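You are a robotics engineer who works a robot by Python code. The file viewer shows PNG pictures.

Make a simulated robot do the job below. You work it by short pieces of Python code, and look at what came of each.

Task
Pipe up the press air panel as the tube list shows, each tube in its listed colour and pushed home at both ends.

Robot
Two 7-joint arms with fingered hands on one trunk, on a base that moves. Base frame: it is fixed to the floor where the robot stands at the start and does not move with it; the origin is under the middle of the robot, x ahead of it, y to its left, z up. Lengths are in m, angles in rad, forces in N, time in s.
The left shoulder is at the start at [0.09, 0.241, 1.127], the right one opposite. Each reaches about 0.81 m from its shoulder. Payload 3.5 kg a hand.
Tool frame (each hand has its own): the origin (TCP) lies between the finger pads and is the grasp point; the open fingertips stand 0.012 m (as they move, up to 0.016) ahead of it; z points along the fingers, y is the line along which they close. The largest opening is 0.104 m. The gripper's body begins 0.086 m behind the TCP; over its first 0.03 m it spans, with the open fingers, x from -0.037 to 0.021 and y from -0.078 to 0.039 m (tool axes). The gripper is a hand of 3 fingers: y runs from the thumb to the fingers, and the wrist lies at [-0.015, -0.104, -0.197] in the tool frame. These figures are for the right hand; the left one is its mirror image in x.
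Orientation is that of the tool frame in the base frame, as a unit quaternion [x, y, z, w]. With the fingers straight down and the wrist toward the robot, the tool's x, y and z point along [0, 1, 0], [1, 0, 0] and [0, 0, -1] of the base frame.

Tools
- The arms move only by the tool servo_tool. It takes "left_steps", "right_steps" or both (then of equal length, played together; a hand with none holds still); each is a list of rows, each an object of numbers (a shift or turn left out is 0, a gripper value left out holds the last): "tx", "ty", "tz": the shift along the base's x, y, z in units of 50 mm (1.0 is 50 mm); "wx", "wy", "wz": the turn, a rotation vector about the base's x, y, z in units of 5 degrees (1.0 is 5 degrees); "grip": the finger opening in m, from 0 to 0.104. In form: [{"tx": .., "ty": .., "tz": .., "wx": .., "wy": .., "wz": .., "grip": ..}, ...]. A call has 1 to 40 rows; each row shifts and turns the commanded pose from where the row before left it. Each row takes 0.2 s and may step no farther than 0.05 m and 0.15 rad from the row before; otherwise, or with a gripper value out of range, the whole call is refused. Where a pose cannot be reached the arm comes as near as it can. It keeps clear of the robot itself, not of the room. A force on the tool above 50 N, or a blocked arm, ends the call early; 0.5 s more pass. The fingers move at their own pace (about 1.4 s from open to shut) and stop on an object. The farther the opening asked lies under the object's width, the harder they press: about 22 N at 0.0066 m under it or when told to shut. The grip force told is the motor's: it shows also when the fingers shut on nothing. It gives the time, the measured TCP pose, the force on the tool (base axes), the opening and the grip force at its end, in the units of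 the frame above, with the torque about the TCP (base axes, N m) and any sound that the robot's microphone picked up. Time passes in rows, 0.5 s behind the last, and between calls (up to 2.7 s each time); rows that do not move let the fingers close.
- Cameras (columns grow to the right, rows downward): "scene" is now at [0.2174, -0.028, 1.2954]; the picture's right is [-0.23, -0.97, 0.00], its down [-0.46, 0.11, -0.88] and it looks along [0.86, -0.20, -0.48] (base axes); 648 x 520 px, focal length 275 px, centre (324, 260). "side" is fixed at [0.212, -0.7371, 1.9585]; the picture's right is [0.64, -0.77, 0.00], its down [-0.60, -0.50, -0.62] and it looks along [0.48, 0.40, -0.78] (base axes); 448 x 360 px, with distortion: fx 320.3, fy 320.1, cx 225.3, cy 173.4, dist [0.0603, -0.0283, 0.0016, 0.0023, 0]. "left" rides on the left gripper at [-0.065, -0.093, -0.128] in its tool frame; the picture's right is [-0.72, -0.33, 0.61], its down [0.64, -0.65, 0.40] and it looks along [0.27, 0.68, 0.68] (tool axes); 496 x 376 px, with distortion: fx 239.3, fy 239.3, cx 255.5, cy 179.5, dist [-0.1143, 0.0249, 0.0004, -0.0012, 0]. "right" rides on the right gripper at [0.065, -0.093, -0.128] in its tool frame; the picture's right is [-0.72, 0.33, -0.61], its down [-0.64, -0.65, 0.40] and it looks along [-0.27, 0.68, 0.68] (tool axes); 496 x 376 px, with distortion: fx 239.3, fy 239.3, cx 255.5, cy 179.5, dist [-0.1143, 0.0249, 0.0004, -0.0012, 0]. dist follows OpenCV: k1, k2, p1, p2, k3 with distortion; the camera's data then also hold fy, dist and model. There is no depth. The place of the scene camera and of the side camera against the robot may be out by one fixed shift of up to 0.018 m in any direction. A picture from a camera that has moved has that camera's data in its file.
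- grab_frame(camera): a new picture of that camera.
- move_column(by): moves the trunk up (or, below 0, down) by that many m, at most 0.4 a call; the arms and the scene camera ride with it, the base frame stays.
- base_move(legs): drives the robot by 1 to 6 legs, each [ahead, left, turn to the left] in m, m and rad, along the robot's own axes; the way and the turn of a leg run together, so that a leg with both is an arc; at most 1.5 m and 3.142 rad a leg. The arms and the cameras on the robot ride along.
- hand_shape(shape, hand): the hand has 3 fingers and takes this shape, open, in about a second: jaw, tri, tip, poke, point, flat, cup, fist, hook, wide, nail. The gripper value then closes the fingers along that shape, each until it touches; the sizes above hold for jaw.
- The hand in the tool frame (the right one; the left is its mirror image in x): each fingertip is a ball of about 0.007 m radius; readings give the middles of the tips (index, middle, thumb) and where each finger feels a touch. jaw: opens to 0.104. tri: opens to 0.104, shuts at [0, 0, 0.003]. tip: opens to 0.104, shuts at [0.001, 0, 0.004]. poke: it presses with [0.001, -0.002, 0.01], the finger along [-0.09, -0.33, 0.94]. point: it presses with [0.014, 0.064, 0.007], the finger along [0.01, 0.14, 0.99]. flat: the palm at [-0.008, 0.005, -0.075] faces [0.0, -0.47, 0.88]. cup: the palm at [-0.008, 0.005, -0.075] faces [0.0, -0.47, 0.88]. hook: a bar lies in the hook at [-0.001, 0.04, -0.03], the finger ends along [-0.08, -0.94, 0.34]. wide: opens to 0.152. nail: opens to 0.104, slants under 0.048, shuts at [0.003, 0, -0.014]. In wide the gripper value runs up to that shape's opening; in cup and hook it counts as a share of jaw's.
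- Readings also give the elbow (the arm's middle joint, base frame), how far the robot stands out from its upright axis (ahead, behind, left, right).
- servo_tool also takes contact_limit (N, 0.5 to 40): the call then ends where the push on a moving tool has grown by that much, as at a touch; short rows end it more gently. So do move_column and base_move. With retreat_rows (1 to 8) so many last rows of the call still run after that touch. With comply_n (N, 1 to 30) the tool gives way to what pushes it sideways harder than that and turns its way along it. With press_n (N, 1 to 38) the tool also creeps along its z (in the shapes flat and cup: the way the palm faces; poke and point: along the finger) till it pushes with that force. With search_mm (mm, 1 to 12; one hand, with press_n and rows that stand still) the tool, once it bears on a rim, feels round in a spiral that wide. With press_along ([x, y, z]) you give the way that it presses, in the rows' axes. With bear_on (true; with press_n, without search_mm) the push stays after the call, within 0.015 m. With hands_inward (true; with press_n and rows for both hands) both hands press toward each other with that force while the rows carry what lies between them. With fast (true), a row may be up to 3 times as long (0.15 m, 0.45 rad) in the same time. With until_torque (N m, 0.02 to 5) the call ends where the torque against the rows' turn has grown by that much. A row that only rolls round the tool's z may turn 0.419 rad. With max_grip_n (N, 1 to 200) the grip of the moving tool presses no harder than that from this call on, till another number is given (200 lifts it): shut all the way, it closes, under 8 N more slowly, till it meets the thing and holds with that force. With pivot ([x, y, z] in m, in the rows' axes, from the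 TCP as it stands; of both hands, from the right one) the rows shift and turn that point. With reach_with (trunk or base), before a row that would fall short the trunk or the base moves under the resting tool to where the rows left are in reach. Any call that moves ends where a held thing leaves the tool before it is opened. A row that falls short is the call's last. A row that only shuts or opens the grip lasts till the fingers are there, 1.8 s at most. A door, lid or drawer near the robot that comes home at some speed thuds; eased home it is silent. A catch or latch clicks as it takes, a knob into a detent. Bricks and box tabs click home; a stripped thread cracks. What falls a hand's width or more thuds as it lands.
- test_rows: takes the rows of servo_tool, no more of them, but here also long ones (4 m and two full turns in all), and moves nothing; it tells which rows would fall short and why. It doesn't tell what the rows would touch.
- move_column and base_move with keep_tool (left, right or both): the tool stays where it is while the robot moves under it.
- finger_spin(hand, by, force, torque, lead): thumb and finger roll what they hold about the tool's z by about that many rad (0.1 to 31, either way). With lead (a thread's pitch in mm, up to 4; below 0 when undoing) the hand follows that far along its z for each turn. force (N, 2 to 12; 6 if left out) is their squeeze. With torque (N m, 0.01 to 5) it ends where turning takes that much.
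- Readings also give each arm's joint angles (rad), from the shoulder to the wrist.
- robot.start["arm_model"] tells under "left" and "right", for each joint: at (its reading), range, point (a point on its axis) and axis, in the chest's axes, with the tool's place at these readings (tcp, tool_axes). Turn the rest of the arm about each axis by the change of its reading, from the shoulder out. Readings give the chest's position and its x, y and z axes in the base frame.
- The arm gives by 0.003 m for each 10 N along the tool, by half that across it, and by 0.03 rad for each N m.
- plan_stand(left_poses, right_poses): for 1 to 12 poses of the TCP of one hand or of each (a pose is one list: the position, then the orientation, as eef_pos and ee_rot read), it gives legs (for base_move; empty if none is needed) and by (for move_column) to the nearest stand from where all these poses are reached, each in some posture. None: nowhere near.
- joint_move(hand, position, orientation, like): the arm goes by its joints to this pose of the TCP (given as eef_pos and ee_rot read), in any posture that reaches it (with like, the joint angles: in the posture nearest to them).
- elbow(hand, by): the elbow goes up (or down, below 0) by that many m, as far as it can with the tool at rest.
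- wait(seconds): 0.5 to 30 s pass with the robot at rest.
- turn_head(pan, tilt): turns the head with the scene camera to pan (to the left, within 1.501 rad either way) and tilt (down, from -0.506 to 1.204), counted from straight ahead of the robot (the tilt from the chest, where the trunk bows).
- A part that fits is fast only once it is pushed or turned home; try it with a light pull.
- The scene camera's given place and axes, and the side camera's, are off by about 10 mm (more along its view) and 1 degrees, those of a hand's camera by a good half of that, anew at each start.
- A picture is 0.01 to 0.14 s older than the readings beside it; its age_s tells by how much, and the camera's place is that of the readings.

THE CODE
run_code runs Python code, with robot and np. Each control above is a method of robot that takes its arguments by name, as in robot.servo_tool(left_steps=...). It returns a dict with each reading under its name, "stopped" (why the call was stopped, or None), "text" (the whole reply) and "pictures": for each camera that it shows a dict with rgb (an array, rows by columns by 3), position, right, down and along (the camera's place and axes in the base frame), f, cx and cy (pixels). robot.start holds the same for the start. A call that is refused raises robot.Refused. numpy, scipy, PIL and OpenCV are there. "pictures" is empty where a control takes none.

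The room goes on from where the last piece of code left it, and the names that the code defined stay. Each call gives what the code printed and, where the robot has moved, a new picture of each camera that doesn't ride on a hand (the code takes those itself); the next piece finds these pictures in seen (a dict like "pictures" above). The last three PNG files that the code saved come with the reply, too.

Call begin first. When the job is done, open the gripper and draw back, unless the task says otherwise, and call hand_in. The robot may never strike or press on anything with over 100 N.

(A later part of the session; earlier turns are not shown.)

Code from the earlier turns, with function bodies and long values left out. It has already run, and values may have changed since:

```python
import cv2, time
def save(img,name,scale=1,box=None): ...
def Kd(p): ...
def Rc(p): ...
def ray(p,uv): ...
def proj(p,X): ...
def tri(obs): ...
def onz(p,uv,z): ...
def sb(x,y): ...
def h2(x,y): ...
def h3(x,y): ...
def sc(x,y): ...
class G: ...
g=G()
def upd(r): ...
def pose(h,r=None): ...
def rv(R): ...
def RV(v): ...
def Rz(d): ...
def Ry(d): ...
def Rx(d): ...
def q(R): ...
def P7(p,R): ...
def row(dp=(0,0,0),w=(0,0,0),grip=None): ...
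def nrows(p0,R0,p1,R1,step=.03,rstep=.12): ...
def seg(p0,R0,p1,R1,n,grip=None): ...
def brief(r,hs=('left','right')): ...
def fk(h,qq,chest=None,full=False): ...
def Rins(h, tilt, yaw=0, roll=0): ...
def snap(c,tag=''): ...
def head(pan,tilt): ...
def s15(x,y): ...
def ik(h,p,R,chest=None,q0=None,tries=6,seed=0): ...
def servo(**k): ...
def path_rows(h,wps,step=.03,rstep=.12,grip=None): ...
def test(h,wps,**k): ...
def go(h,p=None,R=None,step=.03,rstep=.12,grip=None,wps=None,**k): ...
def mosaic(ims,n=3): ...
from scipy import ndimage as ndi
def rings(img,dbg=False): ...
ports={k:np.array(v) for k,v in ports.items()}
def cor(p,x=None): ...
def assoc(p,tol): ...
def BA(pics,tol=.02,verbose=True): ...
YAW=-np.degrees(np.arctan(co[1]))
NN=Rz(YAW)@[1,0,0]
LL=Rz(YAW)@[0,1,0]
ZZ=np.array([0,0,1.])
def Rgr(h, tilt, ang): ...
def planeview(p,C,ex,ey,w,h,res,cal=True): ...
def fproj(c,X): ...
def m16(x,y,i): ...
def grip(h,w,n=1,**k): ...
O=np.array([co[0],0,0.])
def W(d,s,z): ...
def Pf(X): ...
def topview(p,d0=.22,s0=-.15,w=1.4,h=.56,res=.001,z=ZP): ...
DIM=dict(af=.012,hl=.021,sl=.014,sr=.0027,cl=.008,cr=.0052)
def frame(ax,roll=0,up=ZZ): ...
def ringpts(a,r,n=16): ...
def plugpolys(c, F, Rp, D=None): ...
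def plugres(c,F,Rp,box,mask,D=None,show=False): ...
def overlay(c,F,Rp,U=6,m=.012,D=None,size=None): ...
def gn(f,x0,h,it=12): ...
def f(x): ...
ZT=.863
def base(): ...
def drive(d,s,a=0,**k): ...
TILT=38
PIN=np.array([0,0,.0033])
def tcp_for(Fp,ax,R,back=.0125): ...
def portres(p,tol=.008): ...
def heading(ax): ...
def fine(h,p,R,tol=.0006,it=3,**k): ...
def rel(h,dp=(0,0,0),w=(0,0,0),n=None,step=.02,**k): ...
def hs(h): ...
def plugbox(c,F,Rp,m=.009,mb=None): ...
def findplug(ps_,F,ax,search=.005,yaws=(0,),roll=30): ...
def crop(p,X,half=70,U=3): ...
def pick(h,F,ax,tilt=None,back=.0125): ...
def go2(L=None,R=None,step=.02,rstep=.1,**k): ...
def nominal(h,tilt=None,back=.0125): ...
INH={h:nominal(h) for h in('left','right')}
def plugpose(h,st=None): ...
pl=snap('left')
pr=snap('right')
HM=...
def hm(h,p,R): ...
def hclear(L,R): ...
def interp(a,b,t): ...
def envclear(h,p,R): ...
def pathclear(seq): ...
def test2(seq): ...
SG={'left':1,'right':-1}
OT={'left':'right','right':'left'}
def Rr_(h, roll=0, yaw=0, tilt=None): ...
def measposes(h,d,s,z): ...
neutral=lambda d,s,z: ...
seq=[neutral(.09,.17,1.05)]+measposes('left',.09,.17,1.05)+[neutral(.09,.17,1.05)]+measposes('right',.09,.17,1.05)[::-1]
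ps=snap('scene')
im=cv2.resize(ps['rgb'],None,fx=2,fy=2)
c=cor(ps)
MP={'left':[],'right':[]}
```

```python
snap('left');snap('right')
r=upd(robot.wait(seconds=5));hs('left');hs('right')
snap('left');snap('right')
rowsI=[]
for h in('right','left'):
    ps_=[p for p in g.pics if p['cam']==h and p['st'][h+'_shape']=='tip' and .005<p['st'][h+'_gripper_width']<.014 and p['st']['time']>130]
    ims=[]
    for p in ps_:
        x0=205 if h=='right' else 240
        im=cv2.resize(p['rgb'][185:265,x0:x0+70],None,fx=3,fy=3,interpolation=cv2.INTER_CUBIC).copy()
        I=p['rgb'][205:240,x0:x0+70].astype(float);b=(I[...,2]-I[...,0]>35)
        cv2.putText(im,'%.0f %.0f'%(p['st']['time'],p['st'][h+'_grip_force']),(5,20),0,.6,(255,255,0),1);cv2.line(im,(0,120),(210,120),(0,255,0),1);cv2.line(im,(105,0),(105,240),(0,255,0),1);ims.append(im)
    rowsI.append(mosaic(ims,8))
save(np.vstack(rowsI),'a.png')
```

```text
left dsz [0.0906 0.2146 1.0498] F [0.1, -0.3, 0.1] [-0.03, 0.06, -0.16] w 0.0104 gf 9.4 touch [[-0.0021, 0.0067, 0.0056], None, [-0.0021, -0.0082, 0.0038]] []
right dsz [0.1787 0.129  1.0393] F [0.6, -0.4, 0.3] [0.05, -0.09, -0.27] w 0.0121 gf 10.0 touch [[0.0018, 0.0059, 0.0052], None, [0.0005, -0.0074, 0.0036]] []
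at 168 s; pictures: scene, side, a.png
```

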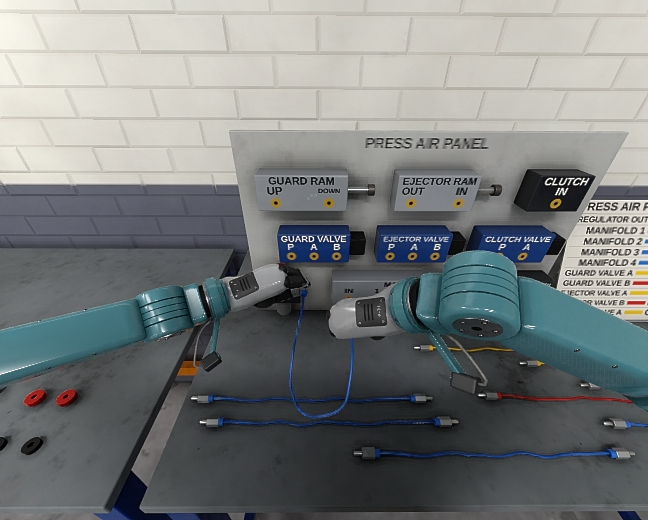

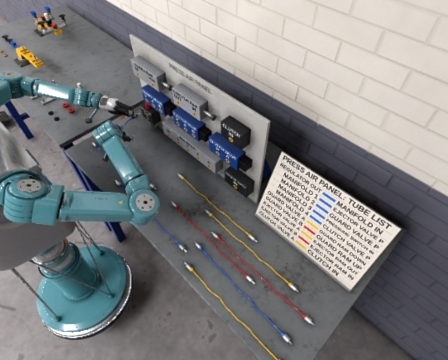

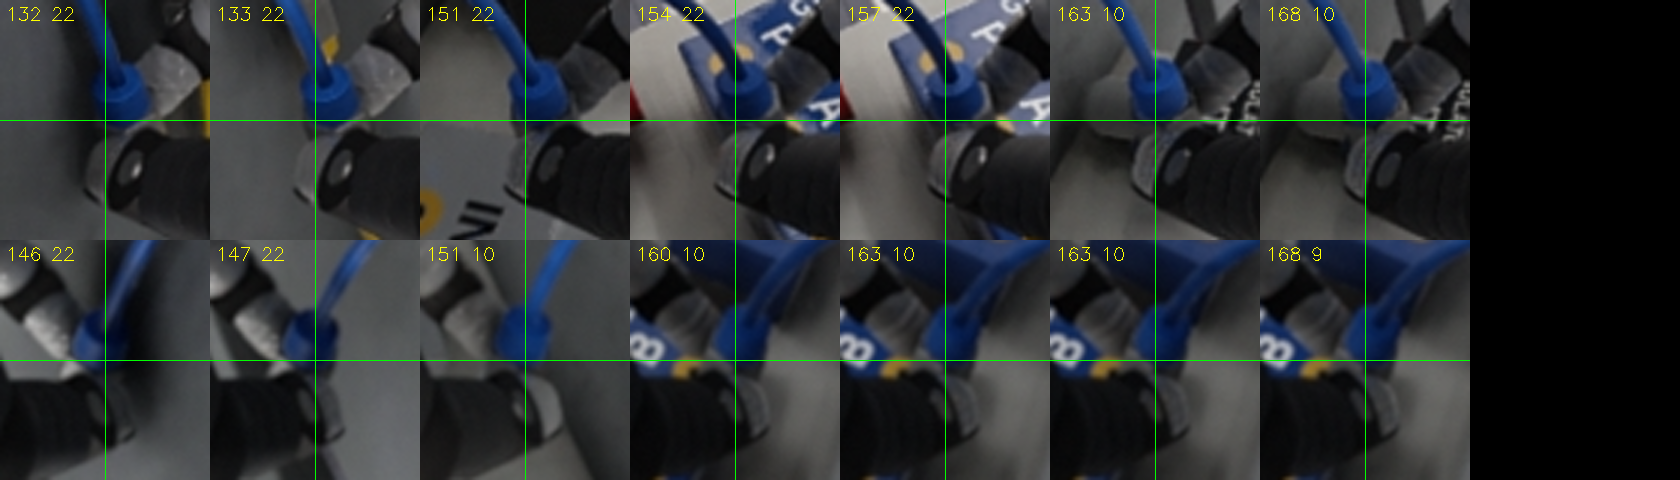

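```python
from scipy.optimize import minimize
def toolcam(p,h):
    # camera of picture p expressed in the tool frame of hand h
    c=cor(p);pt,Rt=pose(h,p['st'])
    if p['cam']==h:
        sx=1 if h=='right' else -1
    o=dict(c);o['position']=Rt.T@(c['position']-pt);o['right'],o['down'],o['along']=(Rt.T@Rc(c)).T
    return o
def contour(c,F,a):
    v=c['position']-F;n=np.cross(a,v);n/=np.linalg.norm(n);b=np.cross(n,a)  # b: toward camera, across axis
    P=[];N=[];T=[]
    def side(a0,a1,r0,r1,k,t):
        for u in np.linspace(0,1,k):
            for s in(1,-1):P.append(F+a*(a0+u*(a1-a0))+s*n*(r0+u*(r1-r0)));N.append(s*n);T.append(t)
    def arc(a0,r,sb,k,t,sa):
        for u in np.linspace(-.8,.8,k):P.append(F+a*a0+n*r*u+sb*b*r*np.sqrt(1-u*u));N.append(sa*a);T.append(t)
    behind=(v@a<0)
    side(.003,.0115,DIM['sr'],DIM['sr'],8,0)
    arc(DIM['sl'],DIM['sr']-.0007,1 if behind else -1,5,0,1)
    hl=DIM['hl'];side(-hl-.002,-hl-.0075,DIM['cr']+.0002,DIM['cr']-.0003,5,1)
    arc(-hl-DIM['cl'],DIM['cr']-.0003,-1 if behind else 1,6,1,-1)
    if v@a<-hl: arc(-hl,DIM['cr']+.0003,1,6,1,1)
    P=np.array(P);N=np.array(N);u=fproj(c,P);du=fproj(c,P+N*.0005)-u
    return u,du/np.linalg.norm(du,axis=1)[:,None],np.array(T),P
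def occl(c,P,h):
    S=HM[:12,:3]*([1,1,1] if h=='right' else [-1,1,1]);r=HM[:12,3]*.95;o=c['position'];d=P-o;L=np.linalg.norm(d,axis=1);d=d/L[:,None]
    t=(S-o)@d.T;dist=np.sqrt(np.maximum(((S-o)**2).sum(1)[:,None]-t*t,0))
    return ((dist<r[:,None])&(t<L[None]-.003)).any(0)
def gradimgs(c,sig):
    I=np.sqrt(c['rgb'].astype(np.float32)+10)*16
    gray=I.mean(2,keepdims=True);ch=(I-gray)*1.5
    out=[]
    for J in(gray,ch):
        J=cv2.GaussianBlur(J,(0,0),sig).reshape(J.shape);out.append((np.gradient(J,axis=1),np.gradient(J,axis=0)))
    return out
def bil(I,u):
    x=np.clip(u[:,0],0,I.shape[1]-1.001);y=np.clip(u[:,1],0,I.shape[0]-1.001);x0=x.astype(int);y0=y.astype(int);fx=(x-x0)[:,None];fy=(y-y0)[:,None]
    return I[y0,x0]*(1-fx)*(1-fy)+I[y0,x0+1]*fx*(1-fy)+I[y0+1,x0]*(1-fx)*fy+I[y0+1,x0+1]*fx*fy
def fit_inhand(h,ps_,init=None,spread=(.003,.002,.002,6,6),seed=0):
    F0,a0,u0=init or INH[h];B=frame(a0,0,u0);cs=[toolcam(p,h) for p in ps_];Cn=F0-a0*.008
    def unpack(x):
        a=B@Rz(x[3])@Ry(x[4])@[1,0,0];return Cn+B@x[:3]+a*.008,a
    vis=[~occl(c,contour(c,F0,a0)[3],h) for c in cs]
    def score(x,Gs):
        F,a=unpack(x);s=0
        for c,Gi,vi in zip(cs,Gs,vis):
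            u,n,T,_=contour(c,F,a)
            if len(T)!=len(vi):vi=np.ones(len(T),bool)
            gv=[np.linalg.norm(bil(gx,u)*n[:,:1]+bil(gy,u)*n[:,1:],axis=1) for gx,gy in Gi]
            s+=np.sum(np.sqrt(np.where(T==0,gv[0]+.3*gv[1],gv[1])+1)*vi)
        return -s
    rng=np.random.default_rng(seed);mu=np.zeros(5);sd=np.array(spread,float)
    for sig,its in((1.3,4),(.6,6)):
        Gs=[gradimgs(c,sig) for c in cs]
        for _ in range(its):
            Xs=mu+rng.normal(size=(150,5))*sd;sc=np.array([score(x,Gs) for x in Xs]);el=Xs[np.argsort(sc)[:15]];mu=el.mean(0);sd=el.std(0)*1.15+np.array([.00005]*3+[.1,.1])
    F,a=unpack(mu);return F,a,cs
def axview(c,F,a,Fm=None,am=None,res=.0001):
    v=c['position']-F;n=np.cross(a,v);n/=np.linalg.norm(n)
    im=planeview(c,F-a*.008,a,n,.056,.03,res,cal=False)
    im=(255*(im/255.)**.7).astype(np.uint8)
    if Fm is not None:
        u,_,T,P=contour(c,Fm,am);b=np.cross(n,a);o=c['position'];C=F-a*.008
        for X in P:
            Y=o+(X-o)*((C-o)@b)/((X-o)@b)-C;cv2.circle(im,(int(Y@a/res+280),int(Y@n/res+150)),2,(0,255,0),-1)
    return im
def report(h,F,a):
    F0,a0,u0=nominal(h);B=frame(a0,0,u0);aa=B.T@a
    print(h,'tip vs nominal (fwd,left,up) mm',(B.T@(F+a*.013-F0-a0*.013)*1000).round(1),'yaw',np.degrees(np.arcsin(aa[1])).round(1),'pitch up',np.degrees(np.arcsin(aa[2])).round(1))
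ims=[];t0=time.time()
for h in MP:
    F,a,cs=fit_inhand(h,MP[h]);report(h,F,a);INH[h]=(F,a,INH[h][2]);ims+=[axview(c,F,a,F,a) for c in cs]
    own=[p for p in g.pics if p['cam']==h][-1];ims.append(axview(toolcam(own,h),F,a,F,a))
print(time.time()-t0);save(mosaic(ims,3),'a.png')
```

```text
left tip vs nominal (fwd,left,up) mm [ 2.6 -0.6 -2.7] yaw -1.0 pitch up 1.8
right tip vs nominal (fwd,left,up) mm [ 1.5 -0.1 -2.2] yaw -1.1 pitch up 0.9
3.1053218841552734
at 168 s; pictures: a.png
```

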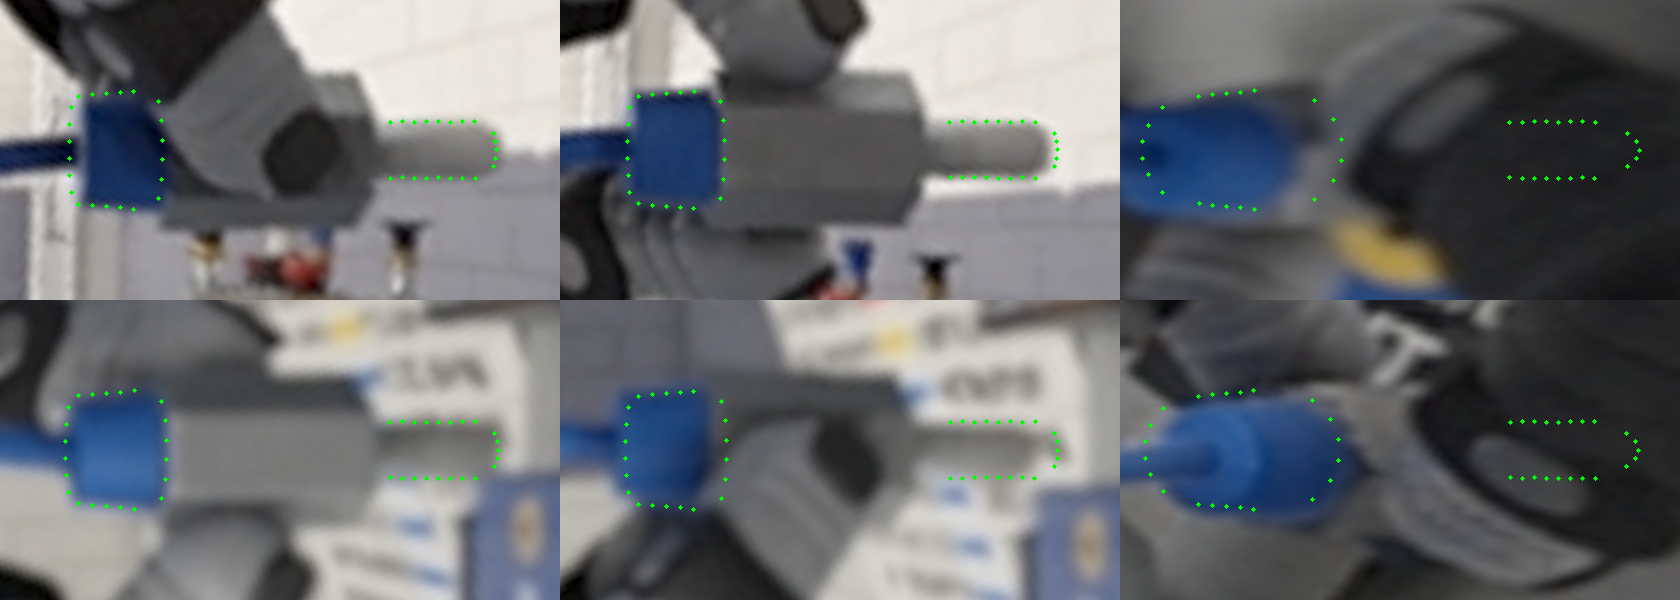

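```python
def align(a,b):
    v=np.cross(a,b);s=np.linalg.norm(v);return RV(v/s*np.arctan2(s,a@b)) if s>1e-9 else np.eye(3)
def inspose(h,port,gap,roll=0,off=(0,0)):
    F,a,u=INH[h];R=Rr_(h,roll);R=align(R@a,NN)@R
    tip=ports[port]-NN*gap+LL*off[0]+ZZ*off[1];return tip-R@(F+a*DIM['sl']),R
def tipnow(h,st=None):
    p,R=pose(h,st);F,a,u=INH[h];return p+R@(F+a*DIM['sl']),R@a
def tiperr(h,port):
    t,a=tipnow(h);return ((Pf(t)-Pf(ports[port]))*1000).round(1),np.degrees([a@LL,a@ZZ]).round(1)
def portview(p,h,port,res=.0001):
    c=cor(p);P=ports[port];v=c['position']-P;n=np.cross(NN,v);n/=np.linalg.norm(n)
    if n[2]>0:n=-n
    C=P-NN*.012;im=planeview(c,C,NN,n,.056,.034,res,cal=False);im=(255*(im/255.)**.7).astype(np.uint8);b=np.cross(n,NN);o=c['position']
    def dot(X,col):
        Y=o+(X-o)*((C-o)@b)/((X-o)@b)-C;cv2.circle(im,(int(Y@NN/res+280),int(Y@n/res+170)),2,col,-1)
    t,a=tipnow(h,p['st'])
    for X in contour(c,t-a*DIM['sl'],a)[3]:dot(X,(0,255,0))
    for th in np.arange(16)*np.pi/8:dot(P+(LL*np.cos(th)+ZZ*np.sin(th))*.0092,(255,0,0))
    dot(P,(255,0,0));return im
seq=[((W(.1,.27,1.0),Rr_('left',10)),(W(.1,.12,1.03),Rr_('right',10))),(inspose('left','REG',.025),(W(.05,.14,1.02),Rr_('right',10)))]
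print(pathclear(seq));print(test2(seq))
for s_ in seq:go2(*s_)
p1=snap('left');p2=snap('right');print(portres(p1),portres(p2),tiperr('left','REG'))
go('left',*inspose('left','REG',.005),step=.005,contact_limit=4);print(tiperr('left','REG'));hs('left')
p3=snap('right');p4=snap('scene')
save(np.hstack([p1['rgb'],p3['rgb']]),'a.png',1.6);save(np.hstack([portview(p2,'left','REG'),portview(p3,'left','REG'),portview(p4,'left','REG')]),'b.png')
```

```text
[[0.063 0.08  0.124 0.153]
 [0.058 0.04  0.075 0.15 ]]
every row is in reach
left  (6 rows)
STOPPED stopped in row 4 (left hand): the held thing left the tool; the commanded pose is now the measured one
left off by 0.0268 0.072
right off by 0.023 0.003
(4, array([0.7, 0.3]), array([0.6, 0.6])) (2, array([-2.7,  1.2]), array([0.6, 0.2])) (array([43. , -0.5, 20.1]), array([-0.3,  0.6]))
go: off by 0.003 0.005
(array([ 2.4, -1.4, -0.9]), array([-0.2, -0.2]))
left dsz [0.0326 0.2706 0.9485] F [0.5, -0.9, 0.4]  w 0.0 gf 21.8 touch None []
at 174 s; pictures: scene, side, a.png, b.png
```

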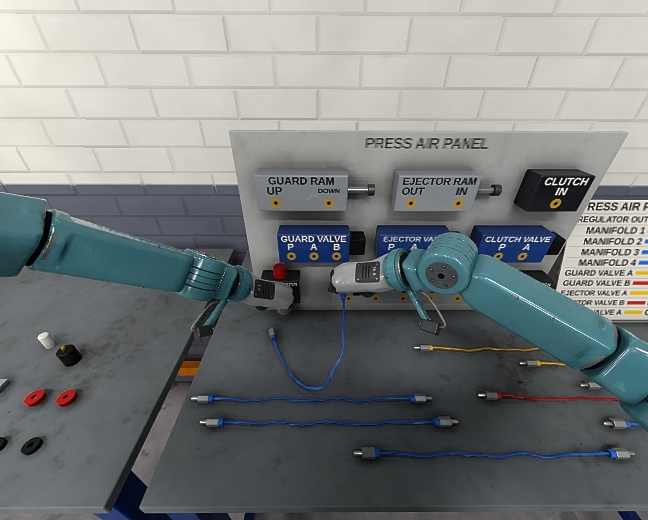

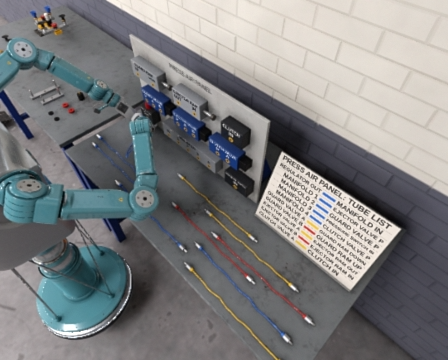

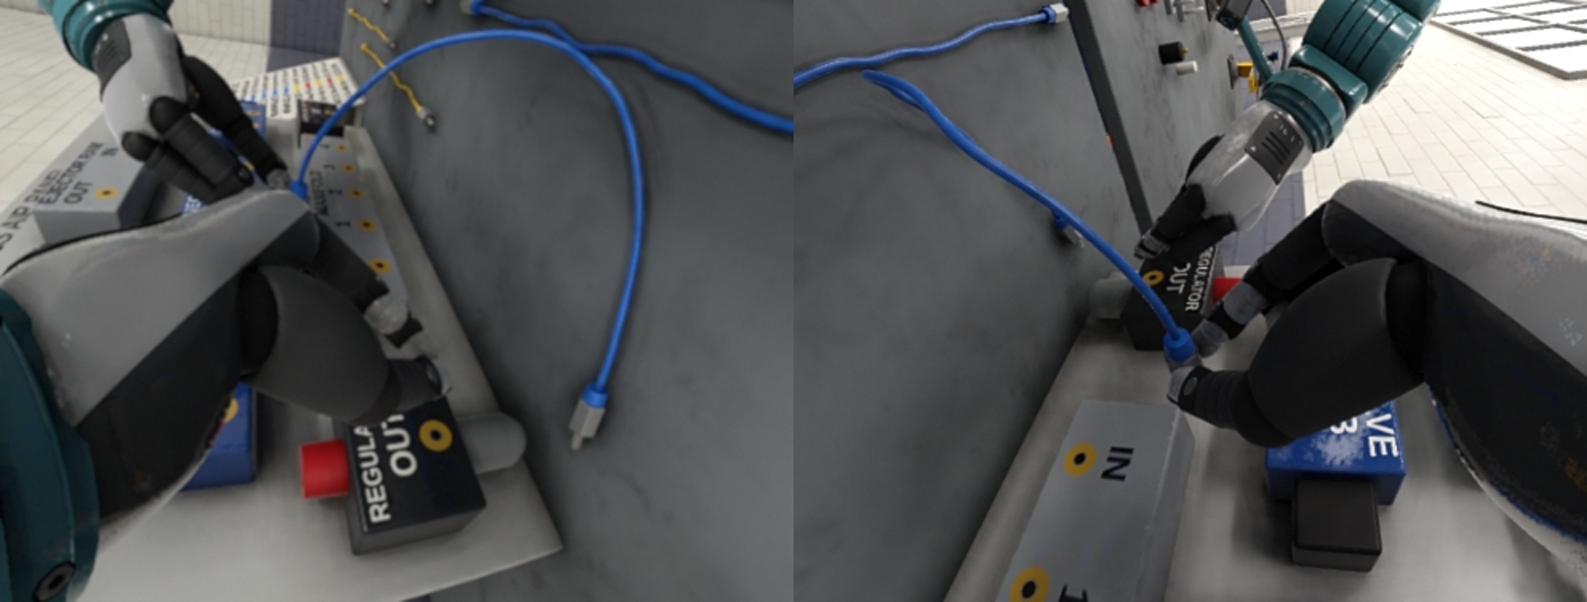

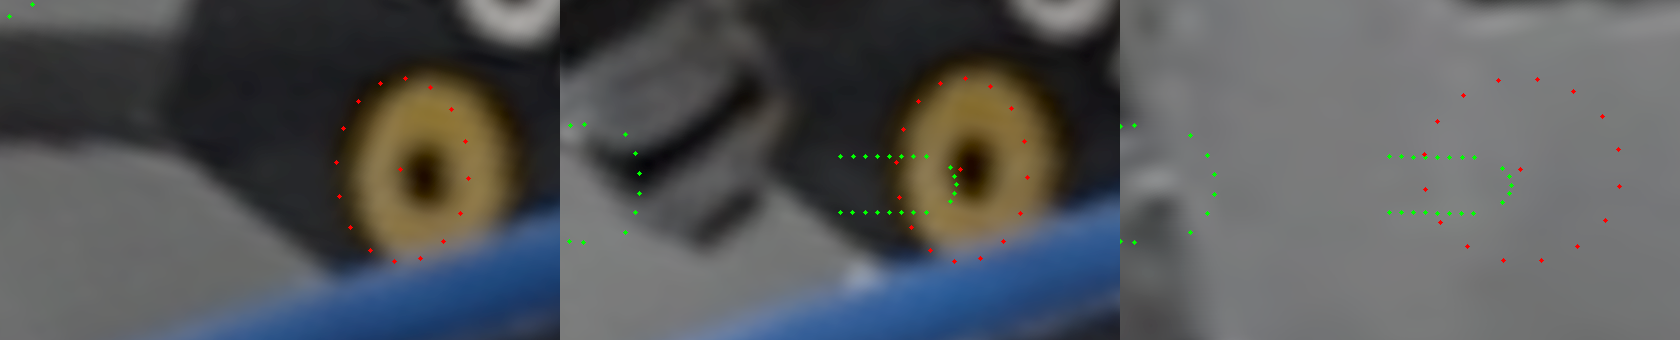

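```python
g.mishaps=['B1 left plug slipped from left pinch, fell ~10 cm on the bench (t=172)']
class Stop(Exception):pass
def servo(ok=False,**k):
    r=robot.servo_tool(**k);upd(r);g.last=r
    for ln in r['text'].split('\n'):
        if any(w in ln.lower() for w in('sound','click','thud','heard')):print('SOUND:',ln)
    if r['stopped'] and not ok and 'as much as was asked' not in r['stopped']:
        raise Stop(r['stopped'])
    return r
def owncrop(p,U=4):
    h=p['cam'];x0=205 if h=='right' else 240
    im=cv2.resize(p['rgb'][180:270,x0:x0+70],None,fx=U,fy=U,interpolation=cv2.INTER_CUBIC);im=(255*(im/255.)**.7).astype(np.uint8)
    cv2.putText(im,'%s %.0fs %.0fN'%(h[0],p['st']['time'],p['st'][h+'_grip_force']),(5,20),0,.6,(255,255,0),1)
    for y in range(10,90,10):cv2.line(im,(0,y*U),(6,y*U),(0,255,0),1)
    cv2.line(im,(0,45*U),(70*U,45*U),(0,255,0),1);cv2.line(im,(35*U,0),(35*U,90*U),(0,255,0),1);return im
hs('right')
prs=[p for p in g.pics if p['cam']=='right' and p['st']['time']>131]
pls=[p for p in g.pics if p['cam']=='left' and 145<p['st']['time']<169]
save(mosaic([owncrop(p) for p in [prs[0],prs[1],prs[2],prs[4],prs[6],prs[-1]]+[pls[0],pls[1],pls[2],pls[3],pls[4],pls[-1]]],6),'a.png')
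```

```text
right dsz [0.0691 0.1331 1.0238] F [-0.5, -0.2, -1.2]  w 0.0121 gf 9.8 touch [[0.0019, 0.0063, 0.0053], None, [0.0011, -0.0078, 0.0036]] []
at 174 s; pictures: a.png
```

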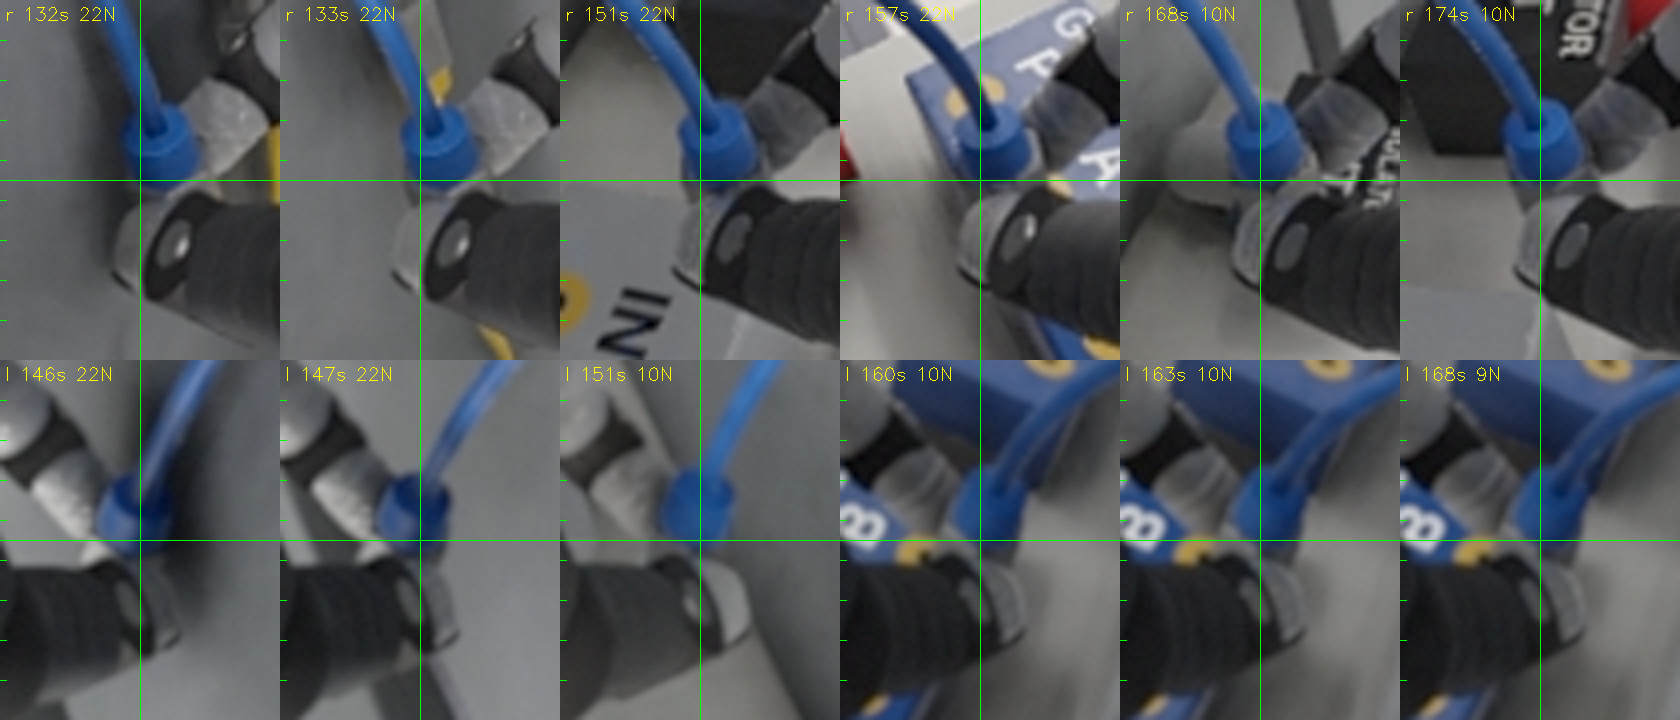

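```python
go2(L=(W(.13,.36,1.0),Rr_('left',0)),R=(W(.065,.11,.885),Rr_('right',0)),step=.025)
r=rel('right',[0,0,-.02],step=.003,contact_limit=3);hs('right')
grip('right',.03);rel('right',[0,0,.04]-NN*.02);grip('left',.03)
pr=snap('right');pl=snap('left');save(np.hstack([pl['rgb'],pr['rgb']]),'a.png',1.6)
```

```text
SOUND: heard: thud
Traceback (most recent call last):
  File "code34", line 2, in <module>
    go2(L=(W(.13,.36,1.0),Rr_('left',0)),R=(W(.065,.11,.885),Rr_('right',0)),step=.025)
    ~~~^^^^^^^^^^^^^^^^^^^^^^^^^^^^^^^^^^^^^^^^^^^^^^^^^^^^^^^^^^^^^^^^^^^^^^^^^^^^^^^^
  File "code27", line 7, in go2
    r=servo(**{a:b[i:i+40] for a,b in rows.items()},**k)
  File "code33", line 9, in servo
    raise Stop(r['stopped'])
Stop: stopped in row 5 (right hand): the held thing left the tool; the commanded pose is now the measured one
at 175 s; pictures: scene, side
```

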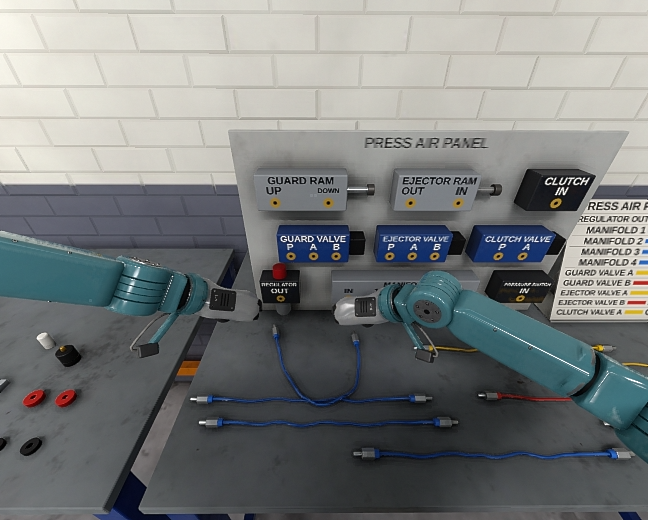

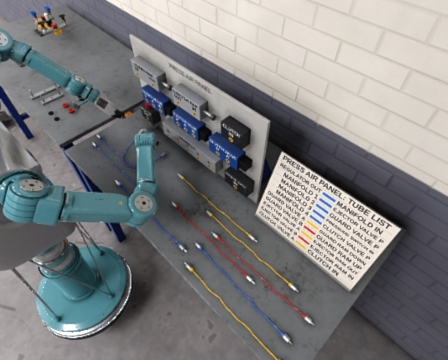

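```python
g.mishaps.append('B1 right plug slipped from right pinch, fell ~12 cm on bench, thud (t=175)')
grip('right',.03);grip('left',.03)
go2(L=(W(.10,.30,.95),Rr_('left',0)),R=(W(.10,.09,.95),Rr_('right',0)))
pl=snap('left');pr=snap('right')
go2(L=(W(.13,.36,1.05),Rr_('left',0)),R=(W(.13,.0,1.05),Rr_('right',0)))
ps=snap('scene');pl2=snap('left');pr2=snap('right')
save(np.hstack([pl['rgb'],pr['rgb']]),'a.png',1.6);save(topview(ps,.12,.2,.29,.26,.0003),'b.png')
```

```text
at 181 s; pictures: scene, side, a.png, b.png
```

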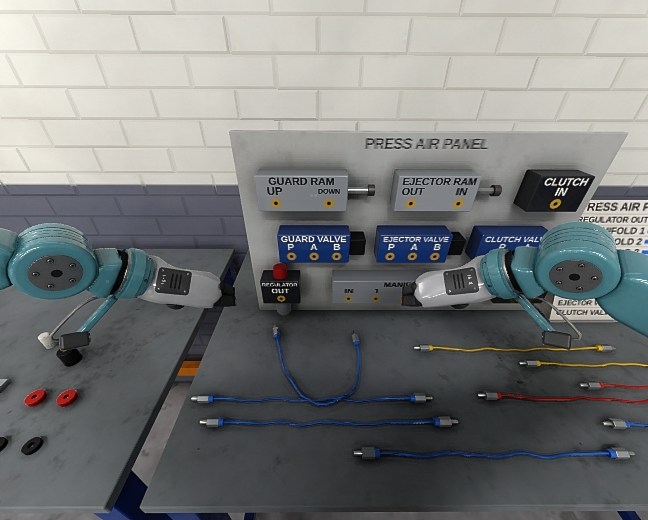

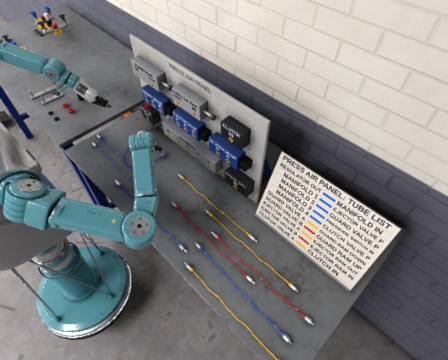

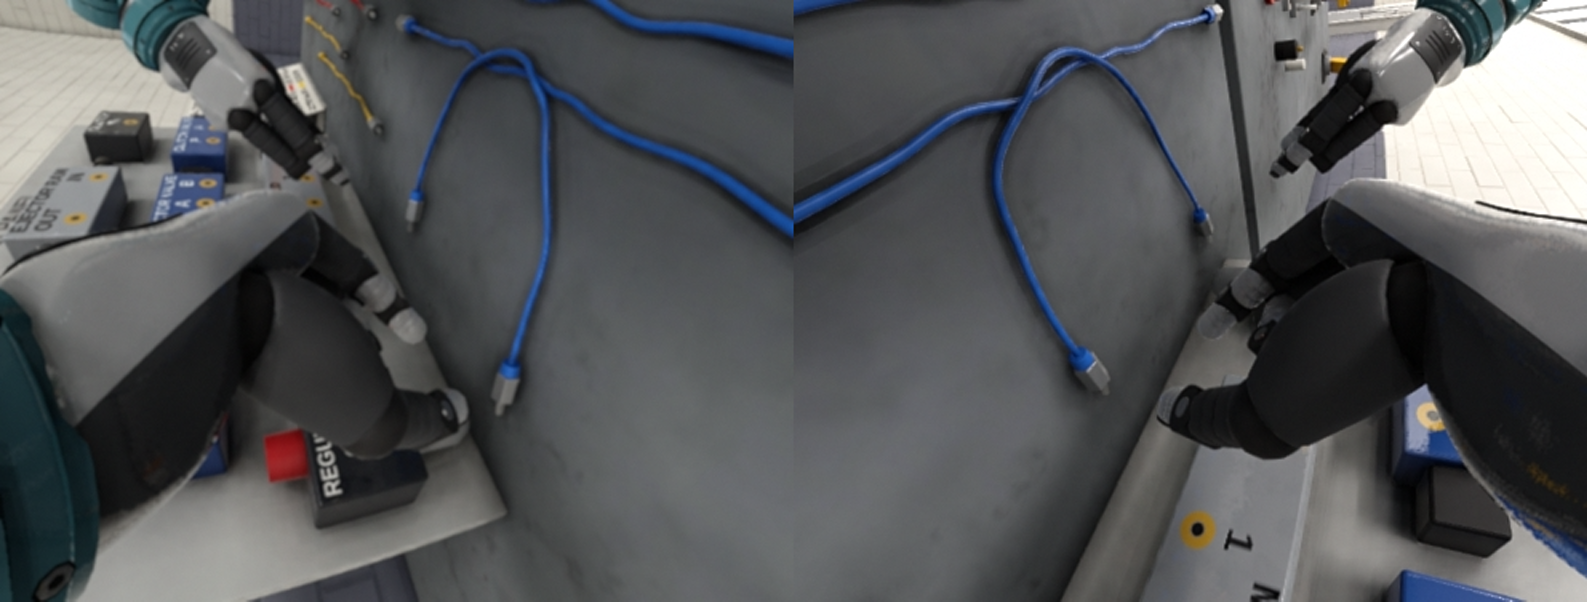

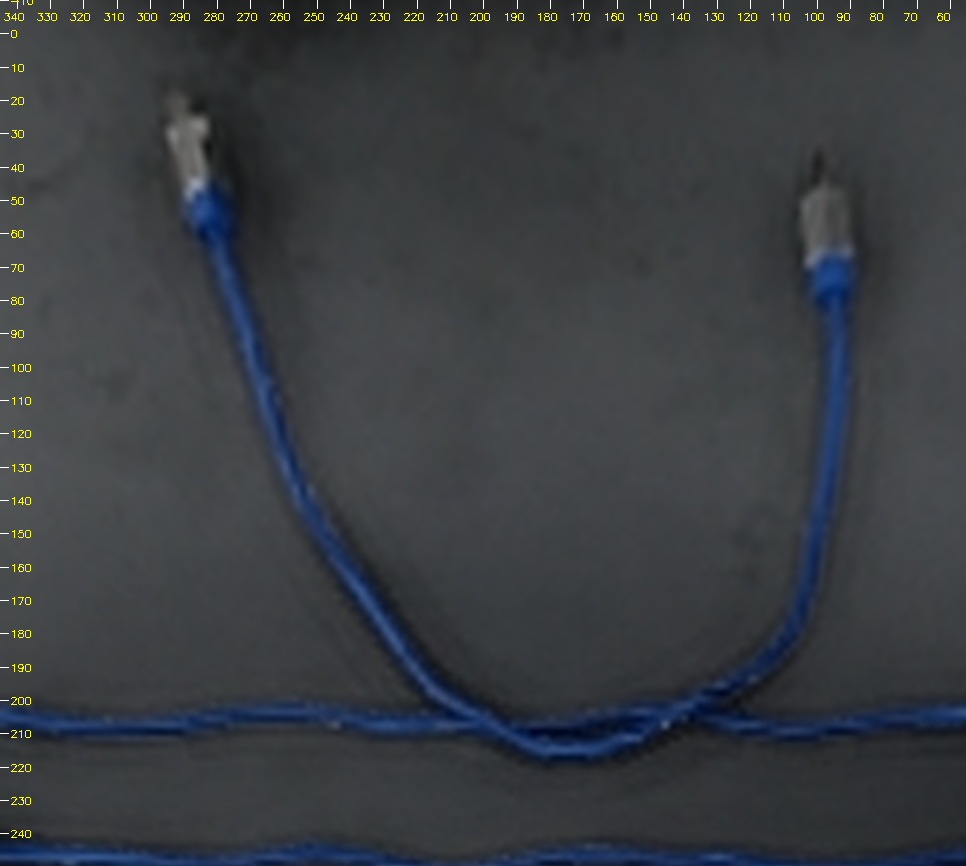

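```python
def fit3(ps_,F,ax,rolls=(0,15,30,45)):
    cs=[cor(p) for p in ps_];res=[]
    for ro in rolls:
        bs=[plugbox(c,F,frame(ax,ro),.006,.001) for c in cs]
        f=lambda x:np.concatenate([plugres(c,x[:3],frame(Rz(x[3])@ax,x[4]),*b) for c,b in zip(cs,bs)])
        x,e=gn(f,np.r_[F,0,ro],[.0003]*3+[1,3]);res.append((e,x));print(ro,Pf(x[:3]),x[3:].round(1),round(e,2))
    e,x=min(res,key=lambda t:t[0]);ax=Rz(x[3])@ax
    return x[:3],ax,np.hstack([overlay(c,x[:3],frame(ax,x[4]),size=330) for c in cs])
FR,axR,im1=fit3([pr,pr2,pl,ps],W(.047,.098,.87),Rz(5)@NN)
FL,axL,im2=fit3([pl,pl2,pr,ps],W(.027,.289,.87),Rz(13)@NN)
save(np.vstack([im1,im2]),'a.png')
```

```text
0 [0.0484 0.0975 0.8707] [-0.2 17.1] 10.71
15 [0.0484 0.0976 0.8707] [-0.2 17.2] 10.72
30 [0.0484 0.0976 0.8706] [-0.3 17.5] 10.68
45 [0.0485 0.0975 0.8708] [-0.3 17.2] 10.71
0 [0.0277 0.2896 0.8693] [ 3.7 -9.3] 9.34
15 [0.0277 0.2897 0.8693] [ 3.9 -8.8] 9.36
30 [0.0277 0.2896 0.8693] [ 3.7 50.6] 9.35
45 [0.0278 0.2897 0.8693] [ 3.8 50.1] 9.35
at 181 s; pictures: a.png
```

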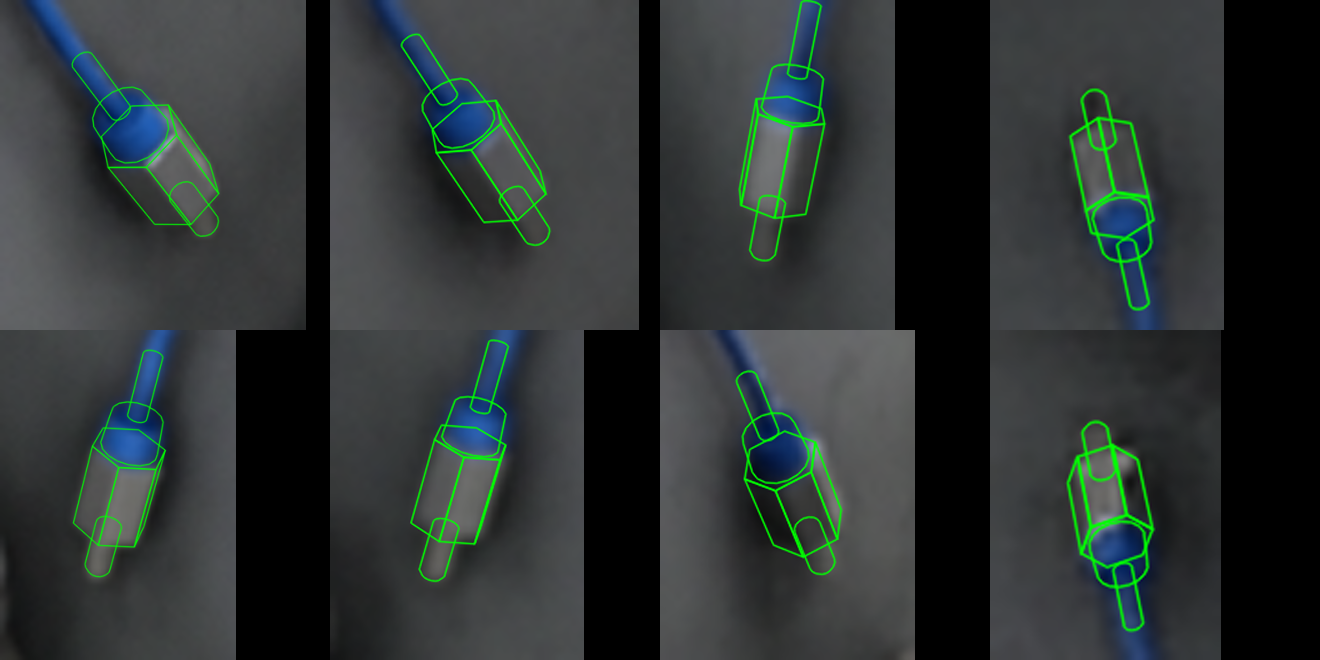

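```python
def collar(p,col='B'):
    h=p['cam'];x0=215 if h=='right' else 245;I=p['rgb'][200:240,x0:x0+55].astype(float)
    S_=I.sum(2)+20
    k={'B':(I[...,2]-I[...,0])/S_,'R':(I[...,0]-I[...,2])/S_,'Y':(I[...,0]-I[...,2])/S_}[col]
    k=cv2.resize(k,None,fx=4,fy=4,interpolation=cv2.INTER_CUBIC);m=k>.5*np.percentile(k,95)
    m=ndi.binary_opening(m,cv2.getStructuringElement(cv2.MORPH_ELLIPSE,(45,45)))
    if not m.any():return None
    yy,xx=np.nonzero(m);return np.array([(xx.mean()+.5)/4-.5+x0,(yy.mean()+.5)/4-.5+200]).round(2)
def hs(h):
    r=g.st;print(h,'t',r['time'],'dsz',Pf(r[h+'_eef_pos']),'F',r.get(h+'_mean force',r[h+'_ft_force']),'w',r[h+'_gripper_width'],'gf',r[h+'_grip_force'],'touch',r.get(h+'_touch'))
def descend(h,F,ax,tilt,back=.0125,roll=0,pin=PIN):
    R=Rins(h,tilt,heading(ax),-SG[h]*roll);pg=F-ax*back-R@pin
    go(h,pg+[0,0,.04],R,step=.02);go(h,pg+[0,0,.012],R,step=.008)
    e=pg+[0,0,.012]-pose(h)[0]
    r=servo(**{h+'_steps':[row(e*[.6,.6,1])]+[row([0,0,-.003])]*3+[row([0,0,-.001])]*10},contact_limit=2.5)
    print('touch at',((pose(h)[0]-pg)*1000).round(1),bool(r['stopped']),r.get(h+'_touch'));return pg,R
h='right'
pg,R=descend(h,FR,axR,45)
r=servo(right_steps=[row()]*4,press_n=2,press_along=[0,0,-1]);hs(h);print(((pose(h)[0]-pg)*1000).round(1))
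r=servo(right_steps=[row(grip=0.)]+[row()]*2,max_grip_n=5);hs(h);print(r['right_fingertips']);ims=[]
def mon(h):
    p=snap(h);ims.append(owncrop(p));print('  t',g.st['time'],'collar',collar(p),'gf',g.st[h+'_grip_force'],'w',g.st[h+'_gripper_width'],g.st.get(h+'_touch'))
mon(h);rel(h,[0,0,.012],step=.004);mon(h)
for i in range(4):upd(robot.wait(seconds=15));mon(h)
save(mosaic(ims,6),'a.png')
```

```text
touch at [-1.5 -0.3 -2. ] True [[0.0027, 0.0241, 0.0123], None, [0.0034, -0.0258, 0.012]]
right t 188.4 dsz [0.0624 0.0952 0.8708] F [-0.01, -0.13, 1.96] w 0.0206 gf 0.2 touch [[0.0029, 0.0168, 0.0122], None, [0.0025, -0.019, 0.0114]]
[ 0.6 -1.3 -2.2]
right t 189.6 dsz [0.0633 0.0955 0.8708] F [-0.02, 0.18, 2.73] w 0.0162 gf 4.8 touch [[0.0014, 0.0115, 0.0084], None, [0.0007, -0.0079, 0.0023]]
[[0.001, 0.0127, 0.0037], [-0.0084, -0.0031, -0.0572], [0.0001, -0.0143, 0.0021]]
  t 189.6 collar [250.14 214.78] gf 4.8 w 0.0162 [[0.0014, 0.0115, 0.0084], None, [0.0007, -0.0079, 0.0023]]
  t 190.5 collar [249.48 216.2 ] gf 2.8 w 0.0152 [[0.0002, 0.0075, 0.0042], None, [0.0003, -0.0065, 0.0037]]
  t 205.5 collar [249.43 216.33] gf 2.9 w 0.0153 [[0.0003, 0.0086, 0.004], None, [-0.0006, -0.0082, 0.0035]]
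  t 220.5 collar [249.54 216.15] gf 2.8 w 0.0153 [[-0.0005, 0.0078, 0.0044], None, [-0.0005, -0.0087, 0.003]]
  t 235.5 collar [249.5  216.25] gf 3.2 w 0.0153 [[0.0, 0.0079, 0.0038], None, [0.0005, -0.0083, 0.0039]]
  t 250.5 collar [249.51 216.23] gf 2.8 w 0.0153 [[0.0003, 0.0076, 0.0044], None, [0.0006, -0.0082, 0.0025]]
at 251 s; pictures: scene, side, a.png
```

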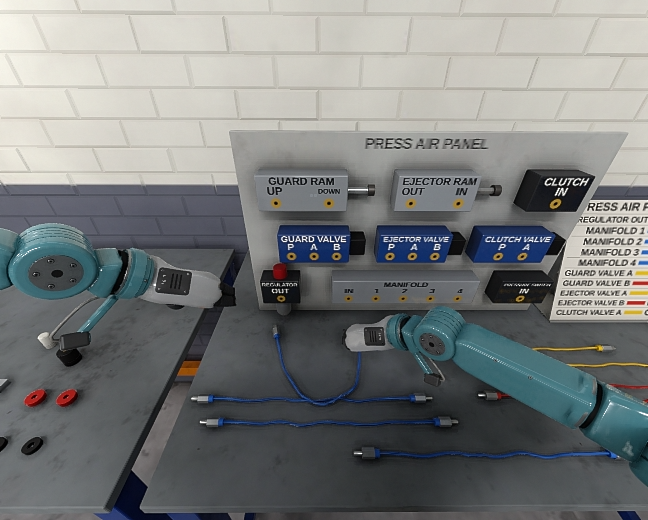

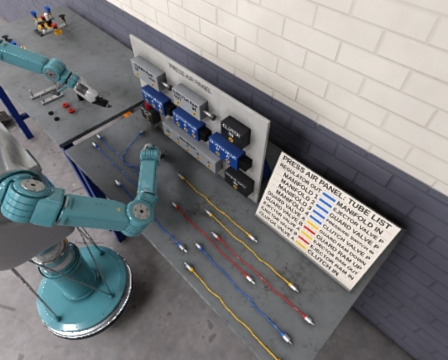

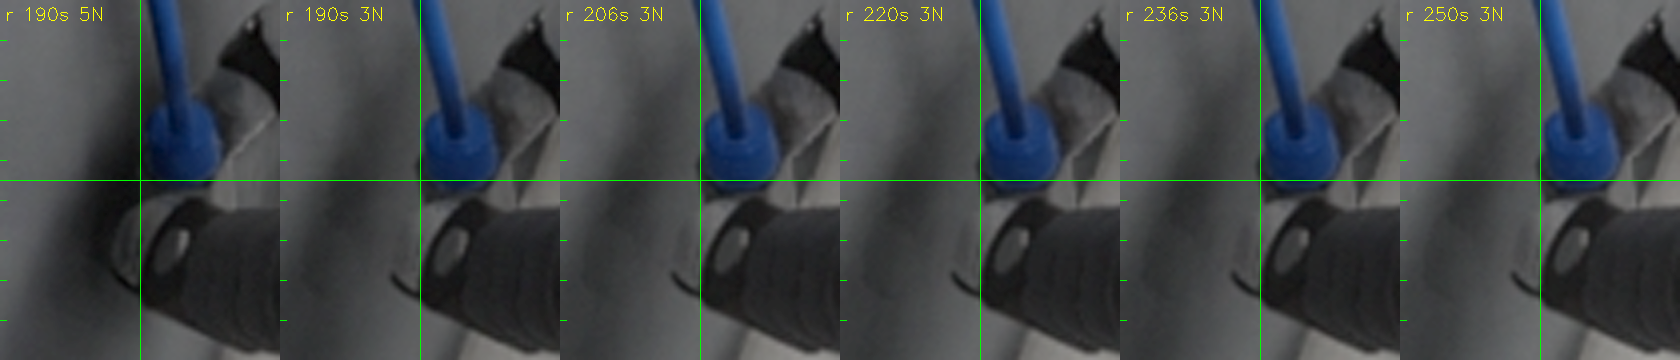

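```python
ims=[]
r=servo(right_steps=[row(grip=0.)]+[row()]*2,max_grip_n=10);mon(h)
for i in range(2):upd(robot.wait(seconds=10));mon(h)
r=servo(right_steps=[row(grip=0.)]+[row()]*2,max_grip_n=200);mon(h)
for i in range(2):upd(robot.wait(seconds=10));mon(h)
r=servo(right_steps=[row(grip=0.)]+[row()]*2,max_grip_n=6);mon(h)
save(mosaic(ims,7),'a.png',.85)
```

```text
t 251.3 collar [249.63 214.99] gf 4.4 w 0.0142 [[0.0006, 0.009, 0.0036], None, [-0.0003, -0.0064, 0.003]]
  t 261.3 collar [249.04 215.6 ] gf 4.8 w 0.0122 [[0.0011, 0.0091, 0.0038], None, [-0.0006, -0.0071, 0.0034]]
  t 271.3 collar [249.   215.52] gf 4.3 w 0.0122 [[0.0014, 0.0089, 0.0034], None, [0.0002, -0.0073, 0.0032]]
  t 272.1 collar [249.47 214.34] gf 10.1 w 0.0114 [[-0.0006, 0.009, 0.0038], None, [0.0007, -0.0079, 0.0032]]
  t 282.1 collar [249.64 215.34] gf 10.2 w 0.0113 [[0.0003, 0.0095, 0.0037], None, [-0.0004, -0.0066, 0.0031]]
  t 292.1 collar [249.68 215.92] gf 10.3 w 0.0114 [[0.0009, 0.0078, 0.0044], None, [-0.0004, -0.007, 0.0033]]
  t 293.1 collar [248.57 215.8 ] gf 3.3 w 0.0107 [[-0.0002, 0.0082, 0.0045], None, [0.0005, -0.0072, 0.003]]
at 293 s; pictures: scene, side, a.png
```

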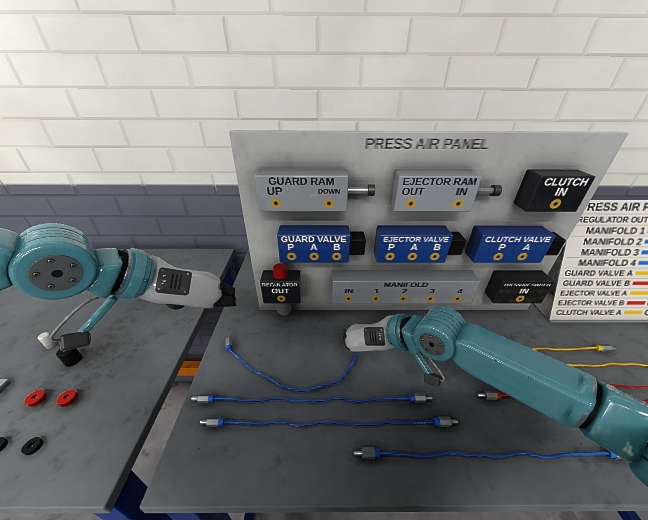

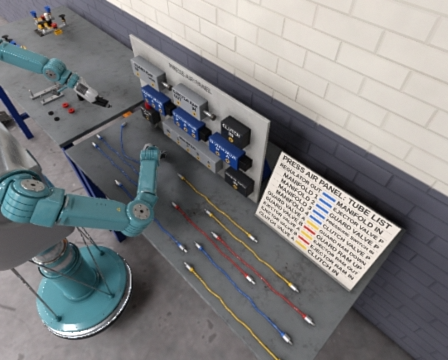

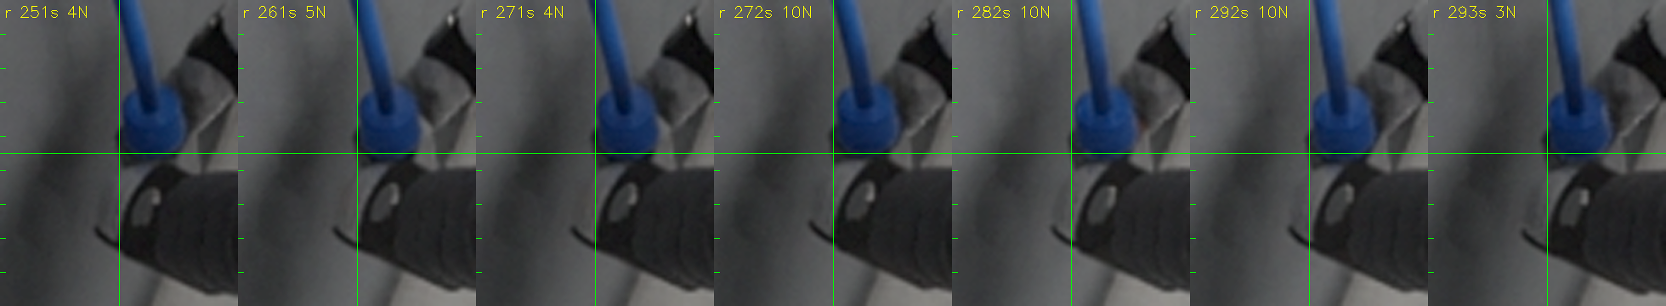

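```python
TILT=45
ps=snap('scene');pl=snap('left');save(topview(ps,.10,.30,.29,.2,.0003),'a.png');save(pl['rgb'],'b.png',1.6)
```

```text
at 293 s; pictures: a.png, b.png
```

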